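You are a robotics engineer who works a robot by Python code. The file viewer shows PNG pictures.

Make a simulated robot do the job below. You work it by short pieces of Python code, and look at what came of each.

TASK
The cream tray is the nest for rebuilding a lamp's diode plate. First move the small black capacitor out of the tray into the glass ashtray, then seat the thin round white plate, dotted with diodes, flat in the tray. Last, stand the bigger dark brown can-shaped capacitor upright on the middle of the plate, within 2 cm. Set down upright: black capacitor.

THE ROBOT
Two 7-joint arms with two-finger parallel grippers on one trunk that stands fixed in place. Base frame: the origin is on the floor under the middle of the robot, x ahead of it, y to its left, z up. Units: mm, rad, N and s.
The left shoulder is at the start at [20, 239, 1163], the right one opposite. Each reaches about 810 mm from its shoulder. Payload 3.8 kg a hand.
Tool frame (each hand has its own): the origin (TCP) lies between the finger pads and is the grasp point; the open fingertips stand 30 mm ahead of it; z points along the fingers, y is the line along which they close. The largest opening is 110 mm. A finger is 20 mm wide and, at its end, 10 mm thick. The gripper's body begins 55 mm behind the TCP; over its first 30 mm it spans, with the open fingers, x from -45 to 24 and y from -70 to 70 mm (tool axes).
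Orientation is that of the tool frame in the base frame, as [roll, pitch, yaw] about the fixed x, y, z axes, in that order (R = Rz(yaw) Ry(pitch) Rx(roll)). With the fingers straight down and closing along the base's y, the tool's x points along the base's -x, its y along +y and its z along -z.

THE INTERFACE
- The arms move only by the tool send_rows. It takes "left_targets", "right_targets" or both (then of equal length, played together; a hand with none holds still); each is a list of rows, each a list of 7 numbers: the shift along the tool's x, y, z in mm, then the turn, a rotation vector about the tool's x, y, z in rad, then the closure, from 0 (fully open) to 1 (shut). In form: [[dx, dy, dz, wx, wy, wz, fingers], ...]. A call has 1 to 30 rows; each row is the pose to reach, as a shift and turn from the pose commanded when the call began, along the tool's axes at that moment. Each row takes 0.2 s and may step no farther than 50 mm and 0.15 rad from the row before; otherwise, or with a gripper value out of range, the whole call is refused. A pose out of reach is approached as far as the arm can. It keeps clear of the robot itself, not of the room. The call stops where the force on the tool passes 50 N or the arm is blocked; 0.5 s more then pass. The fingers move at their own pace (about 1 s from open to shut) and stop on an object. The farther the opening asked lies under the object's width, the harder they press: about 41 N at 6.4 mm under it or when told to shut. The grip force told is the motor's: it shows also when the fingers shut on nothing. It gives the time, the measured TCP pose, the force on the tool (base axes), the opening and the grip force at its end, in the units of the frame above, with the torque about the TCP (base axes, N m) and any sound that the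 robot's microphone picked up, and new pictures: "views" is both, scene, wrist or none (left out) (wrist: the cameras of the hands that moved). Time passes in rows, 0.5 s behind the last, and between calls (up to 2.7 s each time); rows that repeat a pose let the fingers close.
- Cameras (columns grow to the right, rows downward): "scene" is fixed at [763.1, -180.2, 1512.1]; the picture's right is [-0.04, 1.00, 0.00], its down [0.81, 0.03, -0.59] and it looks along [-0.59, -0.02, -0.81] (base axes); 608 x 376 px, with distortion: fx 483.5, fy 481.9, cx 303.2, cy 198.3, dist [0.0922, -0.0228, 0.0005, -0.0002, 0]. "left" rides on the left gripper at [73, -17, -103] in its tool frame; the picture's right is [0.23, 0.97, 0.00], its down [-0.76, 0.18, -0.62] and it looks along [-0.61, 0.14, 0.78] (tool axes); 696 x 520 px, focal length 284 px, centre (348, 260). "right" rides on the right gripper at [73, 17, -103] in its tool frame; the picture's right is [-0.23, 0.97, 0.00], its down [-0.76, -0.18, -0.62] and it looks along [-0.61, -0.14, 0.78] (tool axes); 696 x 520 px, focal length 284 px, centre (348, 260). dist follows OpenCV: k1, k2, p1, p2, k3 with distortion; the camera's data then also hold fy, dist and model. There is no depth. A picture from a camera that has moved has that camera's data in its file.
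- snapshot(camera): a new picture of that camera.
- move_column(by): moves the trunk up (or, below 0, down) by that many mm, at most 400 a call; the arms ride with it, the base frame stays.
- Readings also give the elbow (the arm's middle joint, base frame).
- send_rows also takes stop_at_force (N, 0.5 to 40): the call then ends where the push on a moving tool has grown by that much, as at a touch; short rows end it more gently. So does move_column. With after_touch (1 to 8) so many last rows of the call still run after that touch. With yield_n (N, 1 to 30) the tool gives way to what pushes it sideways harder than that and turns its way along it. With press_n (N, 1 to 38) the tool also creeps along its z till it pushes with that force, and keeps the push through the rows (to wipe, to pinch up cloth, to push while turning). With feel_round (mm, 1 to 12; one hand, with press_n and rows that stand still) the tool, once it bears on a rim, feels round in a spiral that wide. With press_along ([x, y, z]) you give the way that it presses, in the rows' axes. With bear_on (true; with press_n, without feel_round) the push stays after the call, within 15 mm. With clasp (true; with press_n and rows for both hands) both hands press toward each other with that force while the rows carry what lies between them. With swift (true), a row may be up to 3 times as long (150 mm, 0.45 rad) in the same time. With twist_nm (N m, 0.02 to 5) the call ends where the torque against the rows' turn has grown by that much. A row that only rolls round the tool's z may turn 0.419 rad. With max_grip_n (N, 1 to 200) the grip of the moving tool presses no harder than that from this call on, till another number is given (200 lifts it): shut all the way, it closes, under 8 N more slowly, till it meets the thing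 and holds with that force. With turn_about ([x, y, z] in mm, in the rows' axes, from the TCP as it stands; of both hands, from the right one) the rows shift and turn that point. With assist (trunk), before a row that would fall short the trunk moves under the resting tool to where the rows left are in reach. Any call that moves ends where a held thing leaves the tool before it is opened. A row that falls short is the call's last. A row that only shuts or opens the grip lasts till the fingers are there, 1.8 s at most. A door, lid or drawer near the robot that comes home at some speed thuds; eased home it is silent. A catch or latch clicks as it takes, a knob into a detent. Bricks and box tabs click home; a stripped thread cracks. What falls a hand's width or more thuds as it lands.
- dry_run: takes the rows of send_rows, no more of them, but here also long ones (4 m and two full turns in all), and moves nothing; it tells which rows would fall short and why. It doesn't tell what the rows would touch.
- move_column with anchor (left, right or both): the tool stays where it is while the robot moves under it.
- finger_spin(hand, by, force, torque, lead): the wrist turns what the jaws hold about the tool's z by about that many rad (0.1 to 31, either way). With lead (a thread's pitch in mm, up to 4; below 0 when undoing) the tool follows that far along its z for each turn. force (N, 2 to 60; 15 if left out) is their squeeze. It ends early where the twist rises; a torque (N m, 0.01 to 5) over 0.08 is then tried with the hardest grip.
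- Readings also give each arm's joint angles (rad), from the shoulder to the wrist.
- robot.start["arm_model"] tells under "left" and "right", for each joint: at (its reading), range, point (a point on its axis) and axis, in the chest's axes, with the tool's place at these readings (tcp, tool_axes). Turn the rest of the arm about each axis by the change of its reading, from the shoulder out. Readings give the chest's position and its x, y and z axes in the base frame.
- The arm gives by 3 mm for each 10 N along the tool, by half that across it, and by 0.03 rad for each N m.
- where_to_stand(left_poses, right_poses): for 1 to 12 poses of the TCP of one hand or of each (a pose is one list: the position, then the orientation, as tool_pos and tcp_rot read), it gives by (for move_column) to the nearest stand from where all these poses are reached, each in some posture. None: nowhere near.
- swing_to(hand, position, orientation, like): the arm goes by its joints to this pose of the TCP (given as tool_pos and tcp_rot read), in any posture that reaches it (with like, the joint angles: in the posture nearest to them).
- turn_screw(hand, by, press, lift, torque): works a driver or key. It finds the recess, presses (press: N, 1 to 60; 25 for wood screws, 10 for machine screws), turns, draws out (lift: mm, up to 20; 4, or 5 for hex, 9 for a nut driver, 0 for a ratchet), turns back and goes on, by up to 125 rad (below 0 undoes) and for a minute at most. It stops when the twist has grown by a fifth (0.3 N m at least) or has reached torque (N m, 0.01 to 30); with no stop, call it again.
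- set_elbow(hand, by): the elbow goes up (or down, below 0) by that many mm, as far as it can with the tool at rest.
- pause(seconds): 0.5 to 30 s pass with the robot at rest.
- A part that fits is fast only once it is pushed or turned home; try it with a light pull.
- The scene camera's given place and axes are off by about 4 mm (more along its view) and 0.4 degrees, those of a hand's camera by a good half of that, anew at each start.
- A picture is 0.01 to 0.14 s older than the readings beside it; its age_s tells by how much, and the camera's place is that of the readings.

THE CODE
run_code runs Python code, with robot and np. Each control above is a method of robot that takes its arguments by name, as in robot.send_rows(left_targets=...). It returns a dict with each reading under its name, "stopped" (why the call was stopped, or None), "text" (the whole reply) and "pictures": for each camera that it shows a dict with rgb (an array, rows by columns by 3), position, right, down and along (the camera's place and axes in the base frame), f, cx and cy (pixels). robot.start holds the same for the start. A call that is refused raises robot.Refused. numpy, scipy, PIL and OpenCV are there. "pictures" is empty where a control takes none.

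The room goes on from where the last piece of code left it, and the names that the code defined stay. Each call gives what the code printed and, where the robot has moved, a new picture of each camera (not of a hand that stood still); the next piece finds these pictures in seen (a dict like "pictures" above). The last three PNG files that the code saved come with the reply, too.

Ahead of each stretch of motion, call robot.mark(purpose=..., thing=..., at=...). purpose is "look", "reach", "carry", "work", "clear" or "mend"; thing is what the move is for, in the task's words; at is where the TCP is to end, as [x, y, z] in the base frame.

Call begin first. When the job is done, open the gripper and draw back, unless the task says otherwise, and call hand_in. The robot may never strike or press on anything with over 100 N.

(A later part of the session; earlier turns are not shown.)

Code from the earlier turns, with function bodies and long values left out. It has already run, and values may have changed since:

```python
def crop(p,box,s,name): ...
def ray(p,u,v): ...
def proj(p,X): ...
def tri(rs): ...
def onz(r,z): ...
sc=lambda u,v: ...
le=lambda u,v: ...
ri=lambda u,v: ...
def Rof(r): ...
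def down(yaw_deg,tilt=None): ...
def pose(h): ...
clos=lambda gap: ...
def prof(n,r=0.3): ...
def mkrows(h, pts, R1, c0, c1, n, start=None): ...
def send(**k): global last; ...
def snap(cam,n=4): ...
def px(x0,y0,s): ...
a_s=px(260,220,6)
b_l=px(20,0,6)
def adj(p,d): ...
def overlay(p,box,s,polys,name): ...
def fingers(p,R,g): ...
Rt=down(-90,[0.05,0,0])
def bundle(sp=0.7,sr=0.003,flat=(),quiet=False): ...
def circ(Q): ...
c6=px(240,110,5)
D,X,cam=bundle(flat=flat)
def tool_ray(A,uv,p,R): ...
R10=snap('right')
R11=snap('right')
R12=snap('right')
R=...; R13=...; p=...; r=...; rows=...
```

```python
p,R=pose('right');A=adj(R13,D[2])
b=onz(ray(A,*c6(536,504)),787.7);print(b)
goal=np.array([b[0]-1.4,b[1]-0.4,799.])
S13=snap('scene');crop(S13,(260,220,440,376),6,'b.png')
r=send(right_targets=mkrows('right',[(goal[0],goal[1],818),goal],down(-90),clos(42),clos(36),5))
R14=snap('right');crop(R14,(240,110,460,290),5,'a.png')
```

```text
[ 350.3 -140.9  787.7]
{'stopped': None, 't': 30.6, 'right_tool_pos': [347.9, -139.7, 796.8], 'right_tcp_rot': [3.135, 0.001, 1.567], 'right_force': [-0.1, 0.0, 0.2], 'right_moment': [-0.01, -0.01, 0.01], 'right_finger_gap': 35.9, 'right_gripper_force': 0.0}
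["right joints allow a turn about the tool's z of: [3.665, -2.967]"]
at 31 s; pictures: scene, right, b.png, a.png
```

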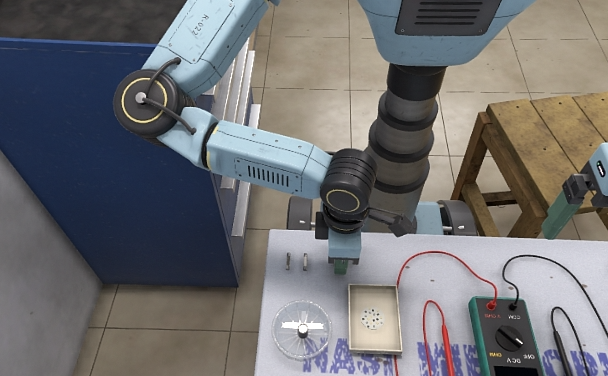

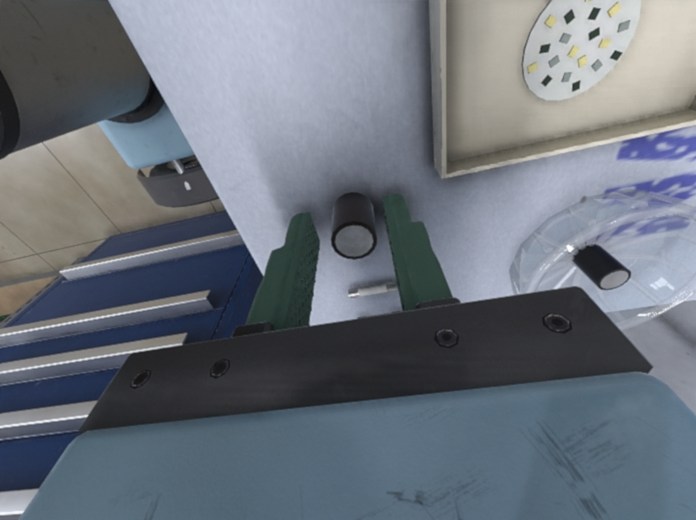

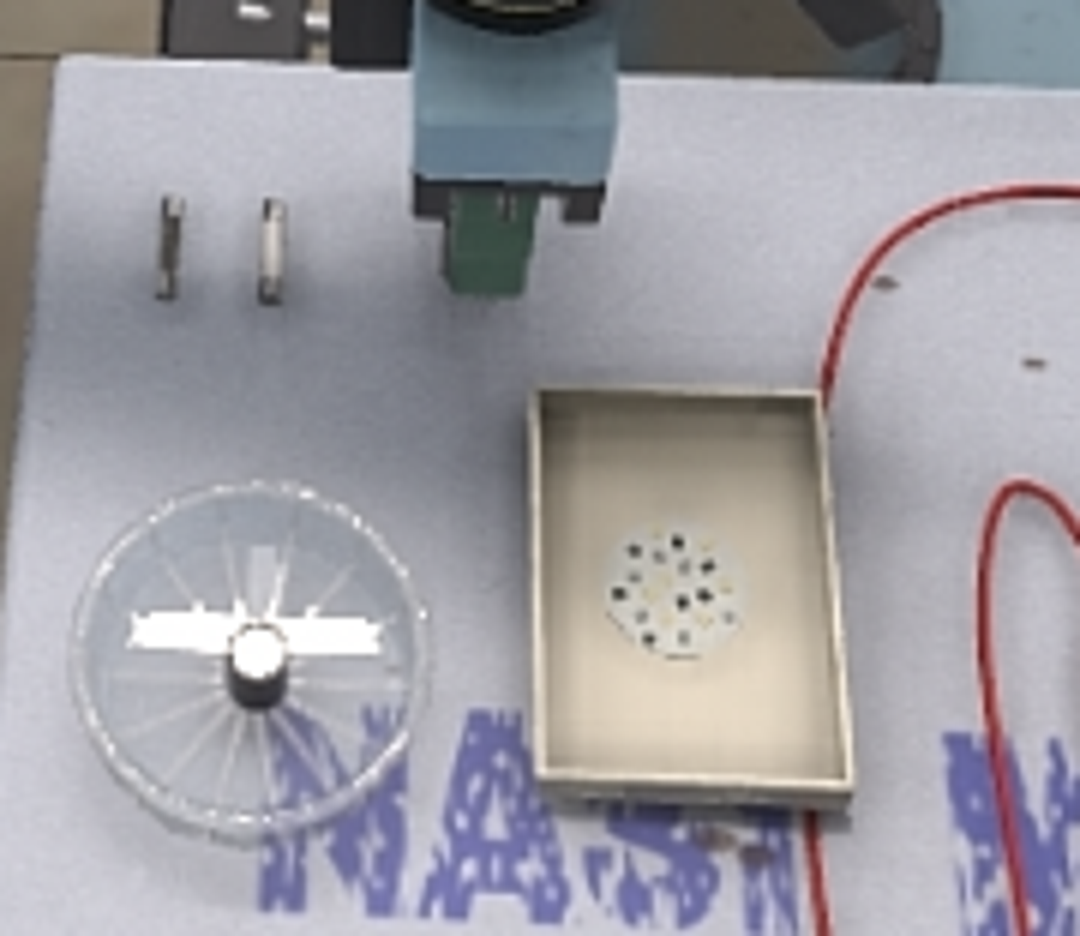

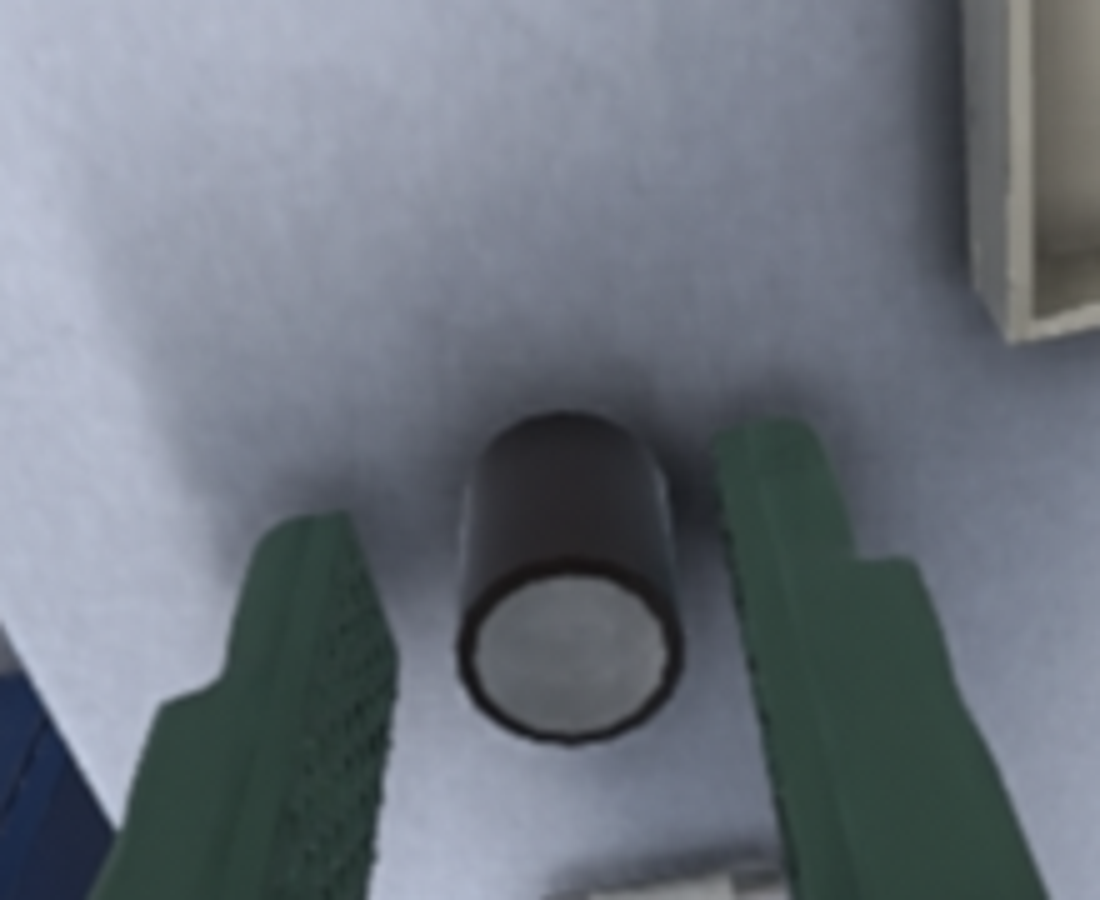

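```python
r=send(right_targets=[[0,0,0,0,0,0,1.0]],max_grip_n=14)
R15=snap('right');crop(R15,(240,110,460,290),5,'b.png')
if 18<r['right_finger_gap']<25:
    rows=mkrows('right',[(348,-139.7,865),(448.6,-86.3,880),(448.6,-86.3,813)],Rt,1,1,11)
    p,R=pose('right');print((p+R.apply(np.array(rows)[:,:3])).round(0))
    robot.mark(purpose='carry',thing='dark brown can-shaped capacitor',at=[448.6,-86,802])
    r=send(right_targets=rows)
    R16=snap('right');crop(R16,(240,110,460,290),5,'a.png')
```

```text
{'stopped': None, 't': 32.1, 'right_tool_pos': [348.0, -139.7, 796.8], 'right_tcp_rot': [3.135, 0.001, 1.567], 'right_force': [-0.3, -0.3, 0.2], 'right_moment': [-0.03, 0.01, -0.03], 'right_finger_gap': 21.3, 'right_gripper_force': 11.2}
["right joints allow a turn about the tool's z of: [3.665, -2.967]"]
[[ 348. -140.  801.]
 [ 350. -138.  814.]
 [ 358. -134.  830.]
 [ 371. -128.  844.]
 [ 387. -119.  853.]
 [ 404. -110.  856.]
 [ 421. -101.  854.]
 [ 437.  -93.  845.]
 [ 446.  -88.  830.]
 [ 448.  -86.  818.]
 [ 449.  -86.  813.]]
{'stopped': None, 't': 34.6, 'right_tool_pos': [449.6, -87.9, 813.1], 'right_tcp_rot': [-3.138, -0.043, 1.566], 'right_force': [0.3, 0.2, -1.0], 'right_moment': [0.01, -0.01, -0.01], 'right_finger_gap': 21.3, 'right_gripper_force': 11.9}
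["right joints allow a turn about the tool's z of: [4.014, -2.618]"]
at 35 s; pictures: scene, right, b.png, a.png
```

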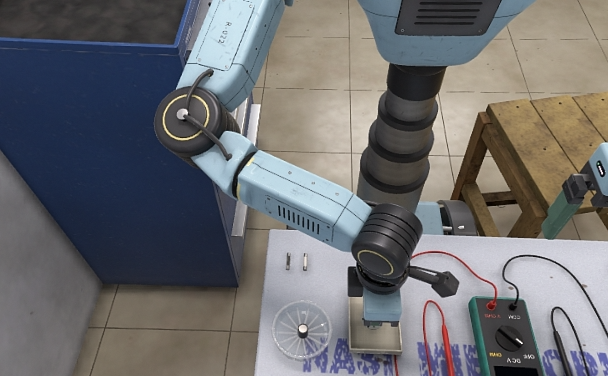

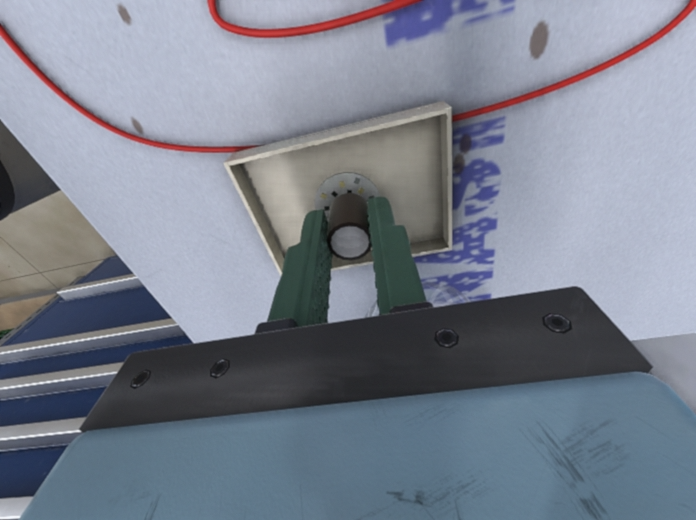

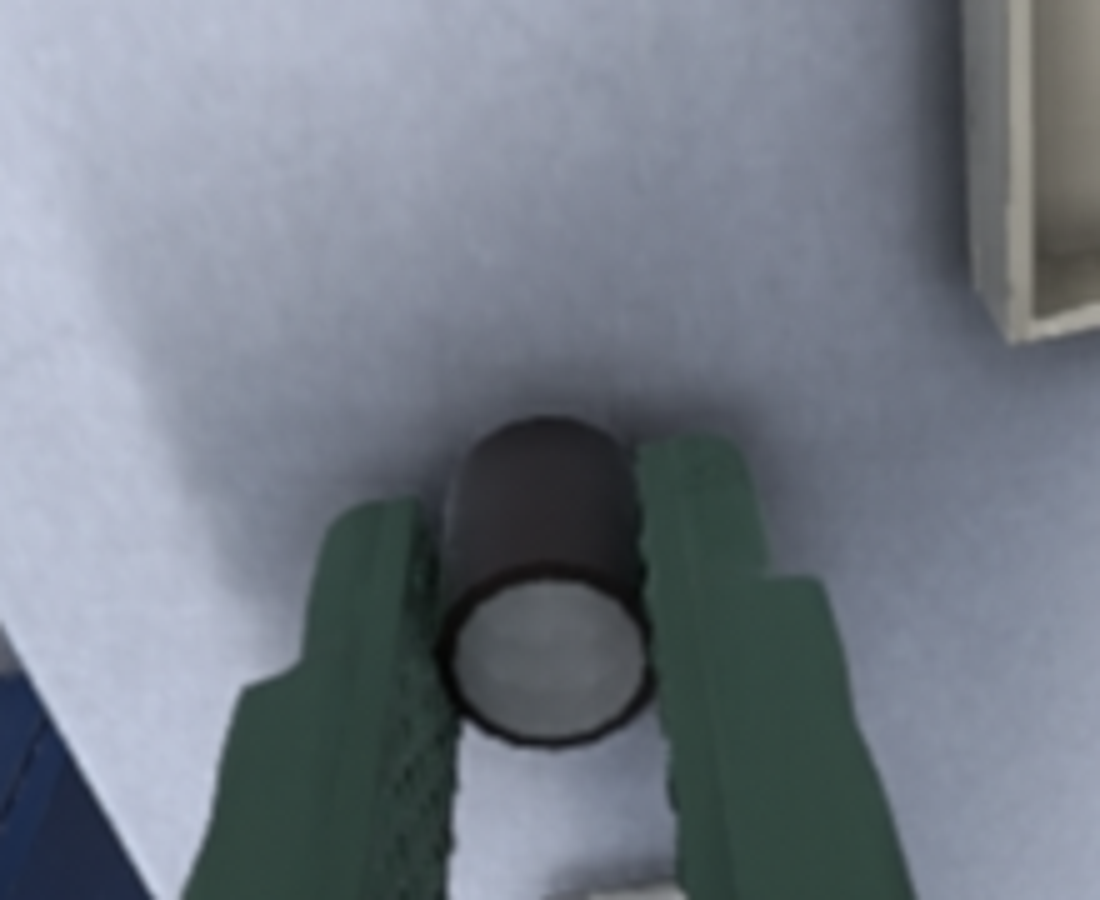

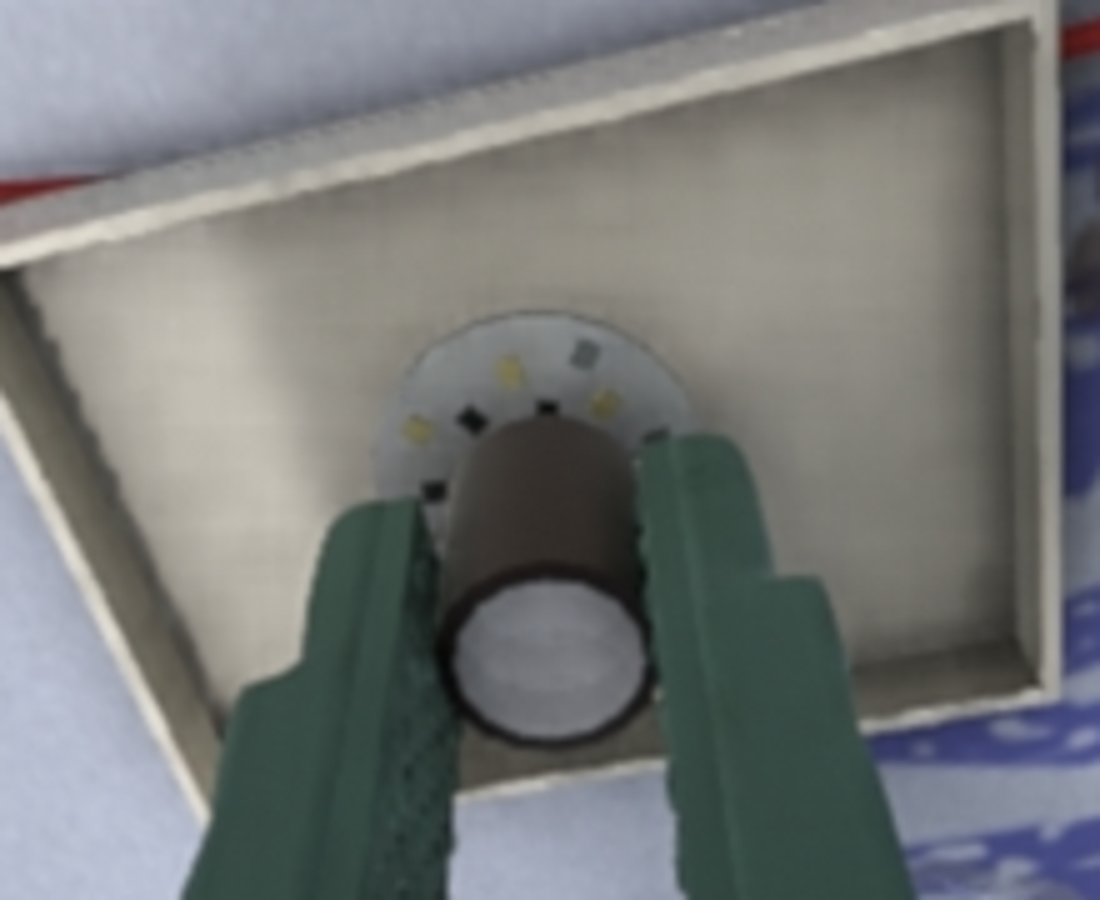

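```python
p,R=pose('right');A=adj(R16,D[2])
print('plate',circ([onz(tool_ray(A,c6(*q),p,R),49.8) for q in [(373,470),(400,380),(450,332),(530,312),(620,333),(690,415)]]))
print('cap',onz(tool_ray(A,c6(550,659),p,R),9))
r=send(right_targets=[[0.5,0,float(z),0,0,0,1.0] for z in [3,6,8.5]+list(np.arange(9.5,18,1.0))],stop_at_force=2.0)
R17=snap('right');crop(R17,(240,110,460,290),5,'a.png')
L17=snap('left');crop(L17,(70,0,210,140),7,'b.png')
```

```text
plate (array([-1.2, -0.8]), np.float64(19.0), np.float64(0.1))
cap [-0.1  0.9  9. ]
{'stopped': "stopped in row 8 (right hand): the force on the tool changed by as much as was asked; the commanded pose now lies on the row's line, as far along as the tool got", 't': 36.6, 'right_tool_pos': [448.3, -85.6, 803.0], 'right_tcp_rot': [-3.14, -0.051, 1.569], 'right_force': [-0.6, -0.9, 2.0], 'right_moment': [0.02, -0.02, 0.0], 'right_finger_gap': 21.3, 'right_gripper_force': 11.1}
["right joints allow a turn about the tool's z of: [4.014, -2.618]", "stopped in row 8 (right hand): the force on the tool changed by as much as was asked; the commanded pose now lies on the row's line, as far along as the tool got"]
at 37 s; pictures: scene, right, a.png, b.png
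```

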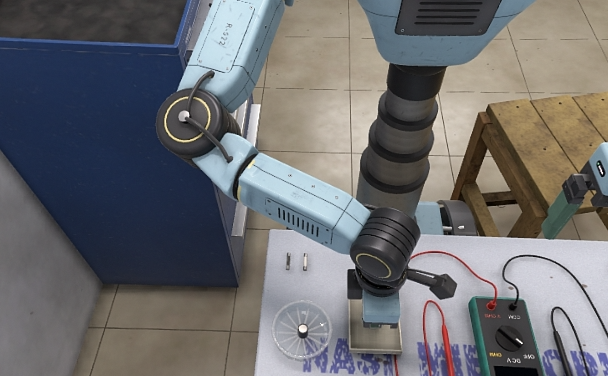

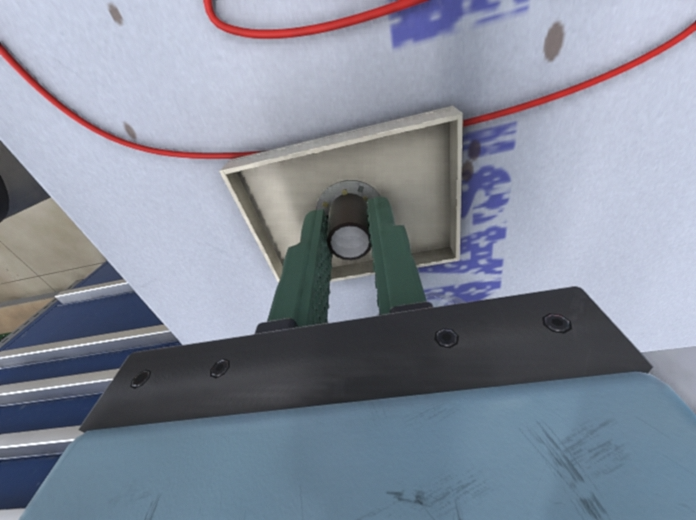

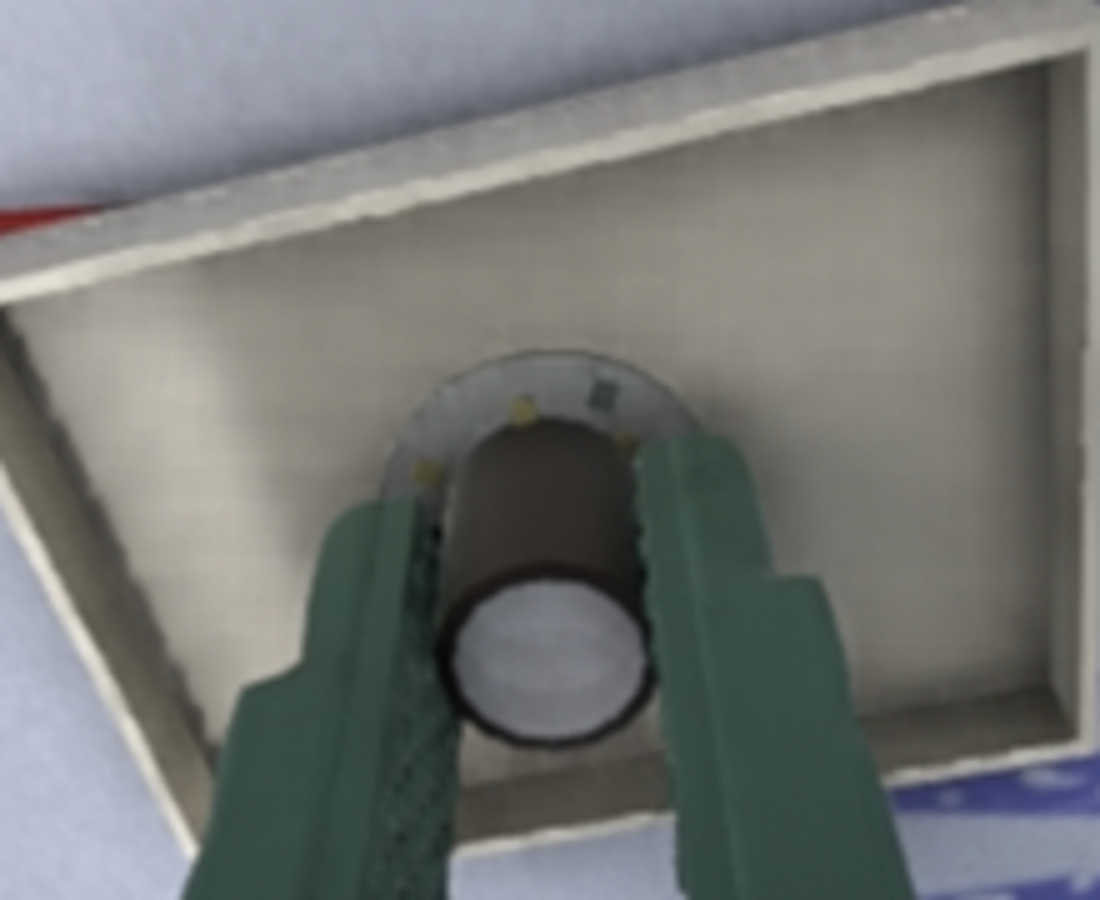

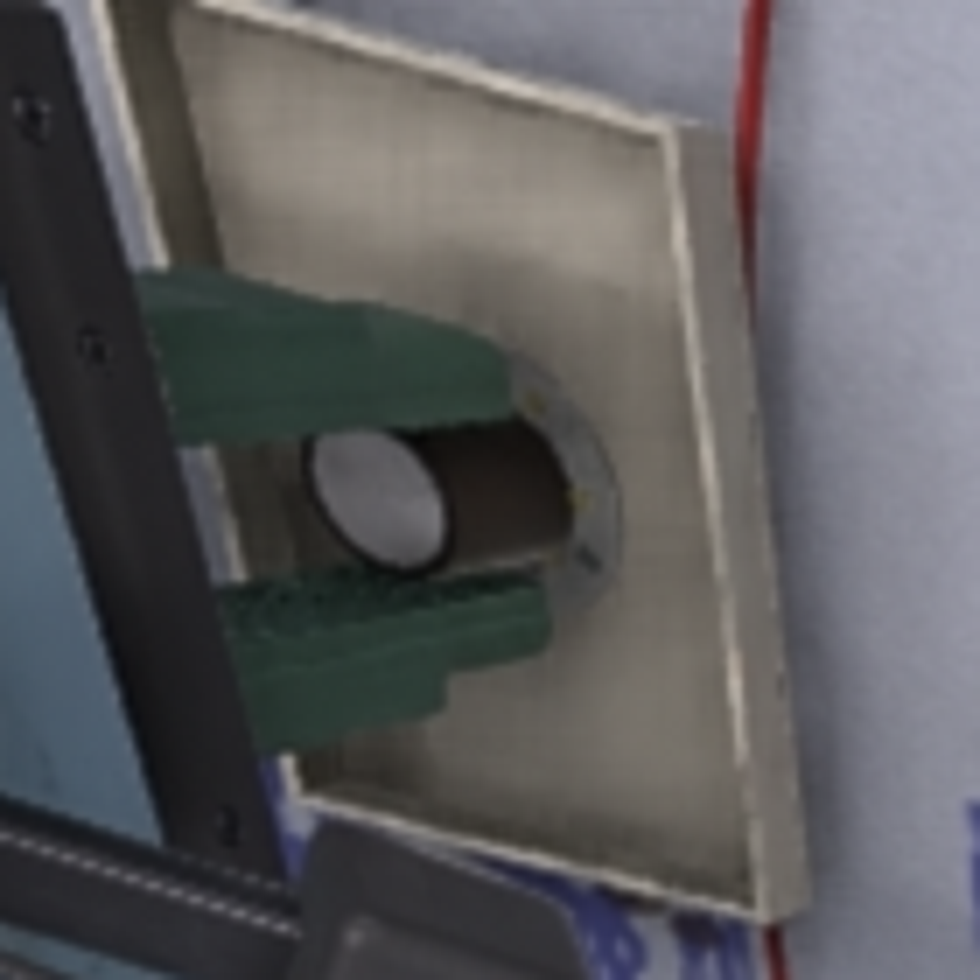

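```python
robot.mark(purpose='clear',thing='dark brown can-shaped capacitor',at=[425,-135,935])
r=send(right_targets=[[0,0,0,0,0,0,clos(42)]])
if r['right_finger_gap']>38:
    rows=mkrows('right',[(448.3,-89,870),(448,-91,905),(425,-135,935)],down(-90),clos(42),clos(42),8)
    for i,g in enumerate([42,42,42,50,70,90,110,110]): rows[i][6]=clos(g)
    r=send(right_targets=rows)
R18=snap('right');crop(R18,(280,70,480,260),6,'a.png')
S18=snap('scene');crop(S18,(260,220,440,376),6,'b.png')
L18=snap('left');crop(L18,(20,0,220,150),6,'c.png')
```

```text
{'stopped': None, 't': 37.2, 'right_tool_pos': [447.7, -87.2, 803.3], 'right_tcp_rot': [-3.14, -0.051, 1.569], 'right_force': [-0.8, -0.5, 0.2], 'right_moment': [-0.01, -0.02, -0.03], 'right_finger_gap': 41.7, 'right_gripper_force': 0.0}
["right joints allow a turn about the tool's z of: [4.014, -2.618]"]
{'stopped': None, 't': 39.3, 'right_tool_pos': [426.3, -136.0, 935.4], 'right_tcp_rot': [3.135, 0.005, 1.568], 'right_force': [0.3, 0.1, 0.1], 'right_moment': [0.01, 0.02, -0.02], 'right_finger_gap': 109.9, 'right_gripper_force': 0.1}
["right joints allow a turn about the tool's z of: [3.491, -2.618]"]
at 39 s; pictures: scene, right, a.png, b.png, c.png
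```

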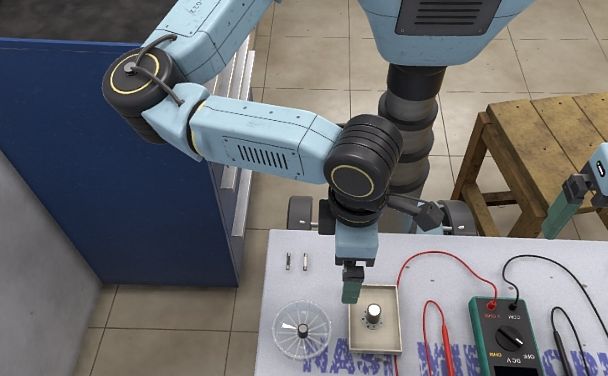

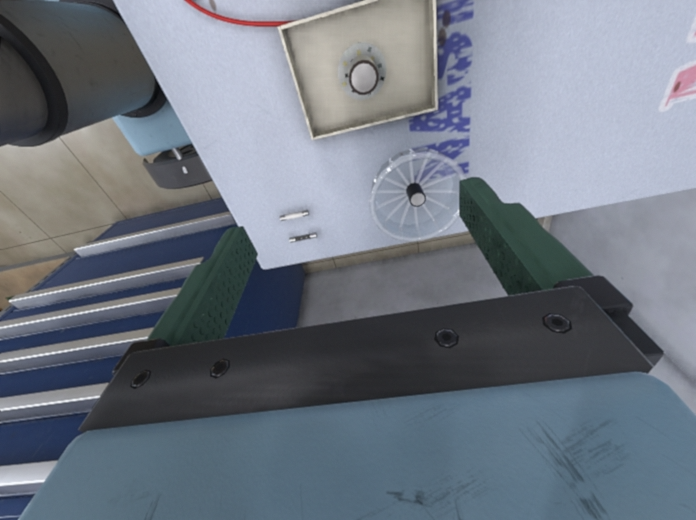

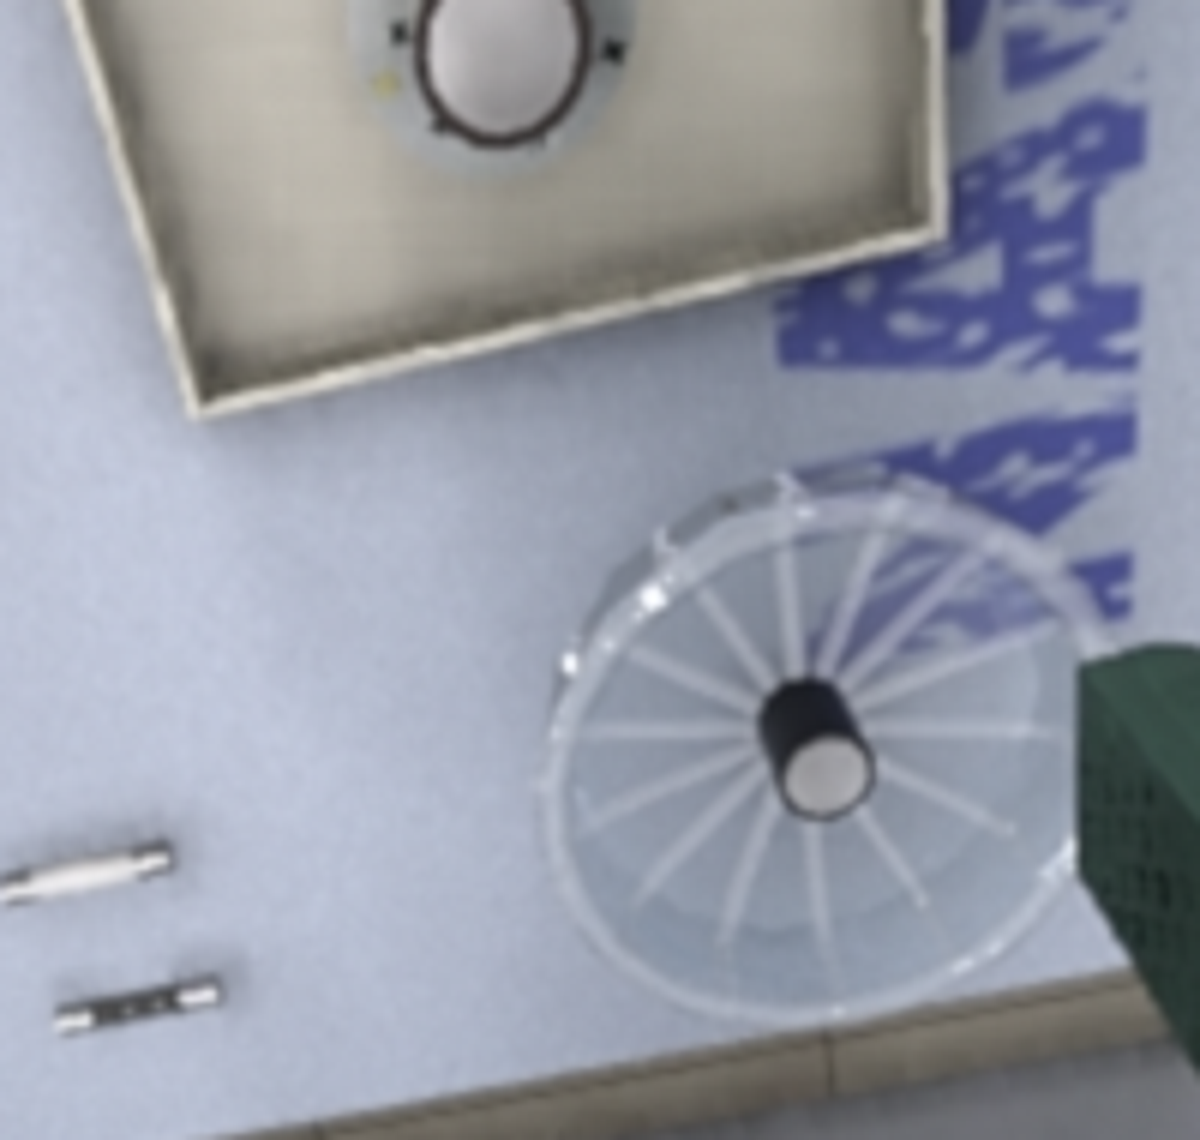

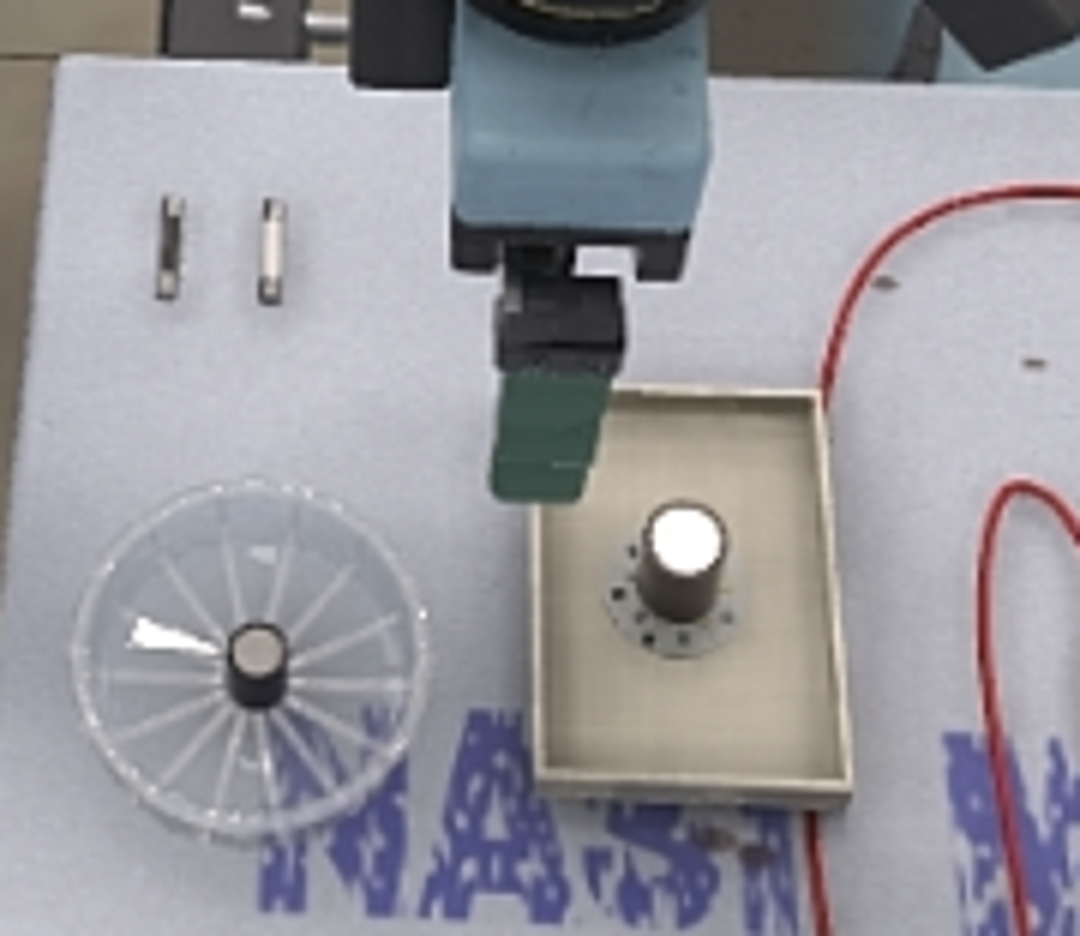

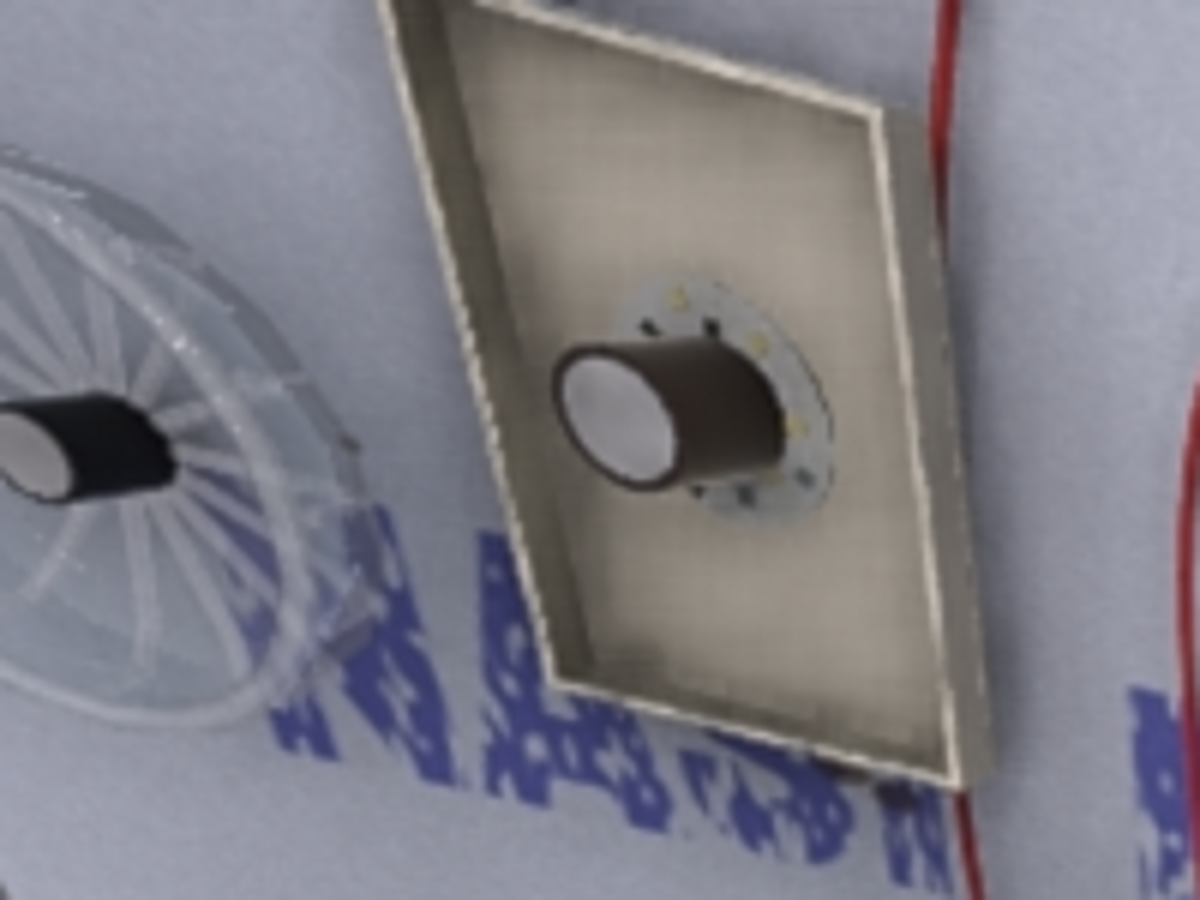

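```python
As,Al,Ar=adj(S18,D[0]),adj(L18,D[1]),adj(R18,D[2])
top,e=tri([ray(As,*a_s(685,538)),ray(Al,*b_l(618,418)),ray(Ar,*px(280,70,6)(502,45))])
base=top+Rt.apply([0,0,30])
pc=circ([onz(ray(Al,*b_l(*q)),763.5) for q in [(615,310),(680,275),(760,310),(815,385),(833,470),(780,523),(700,503)]])
print(top,e,base.round(1),pc,np.linalg.norm(base[:2]-pc[0]).round(1))
```

```text
[448.8 -88.  795. ] [0.2, 0.5, 0.5] [448.8 -86.5 765. ] (array([448.8, -88.2]), np.float64(19.5), np.float64(0.2)) 1.7
at 39 s; pictures: none, as the robot has not moved
```

Request:
hand_in()

```text
Handed in.
```

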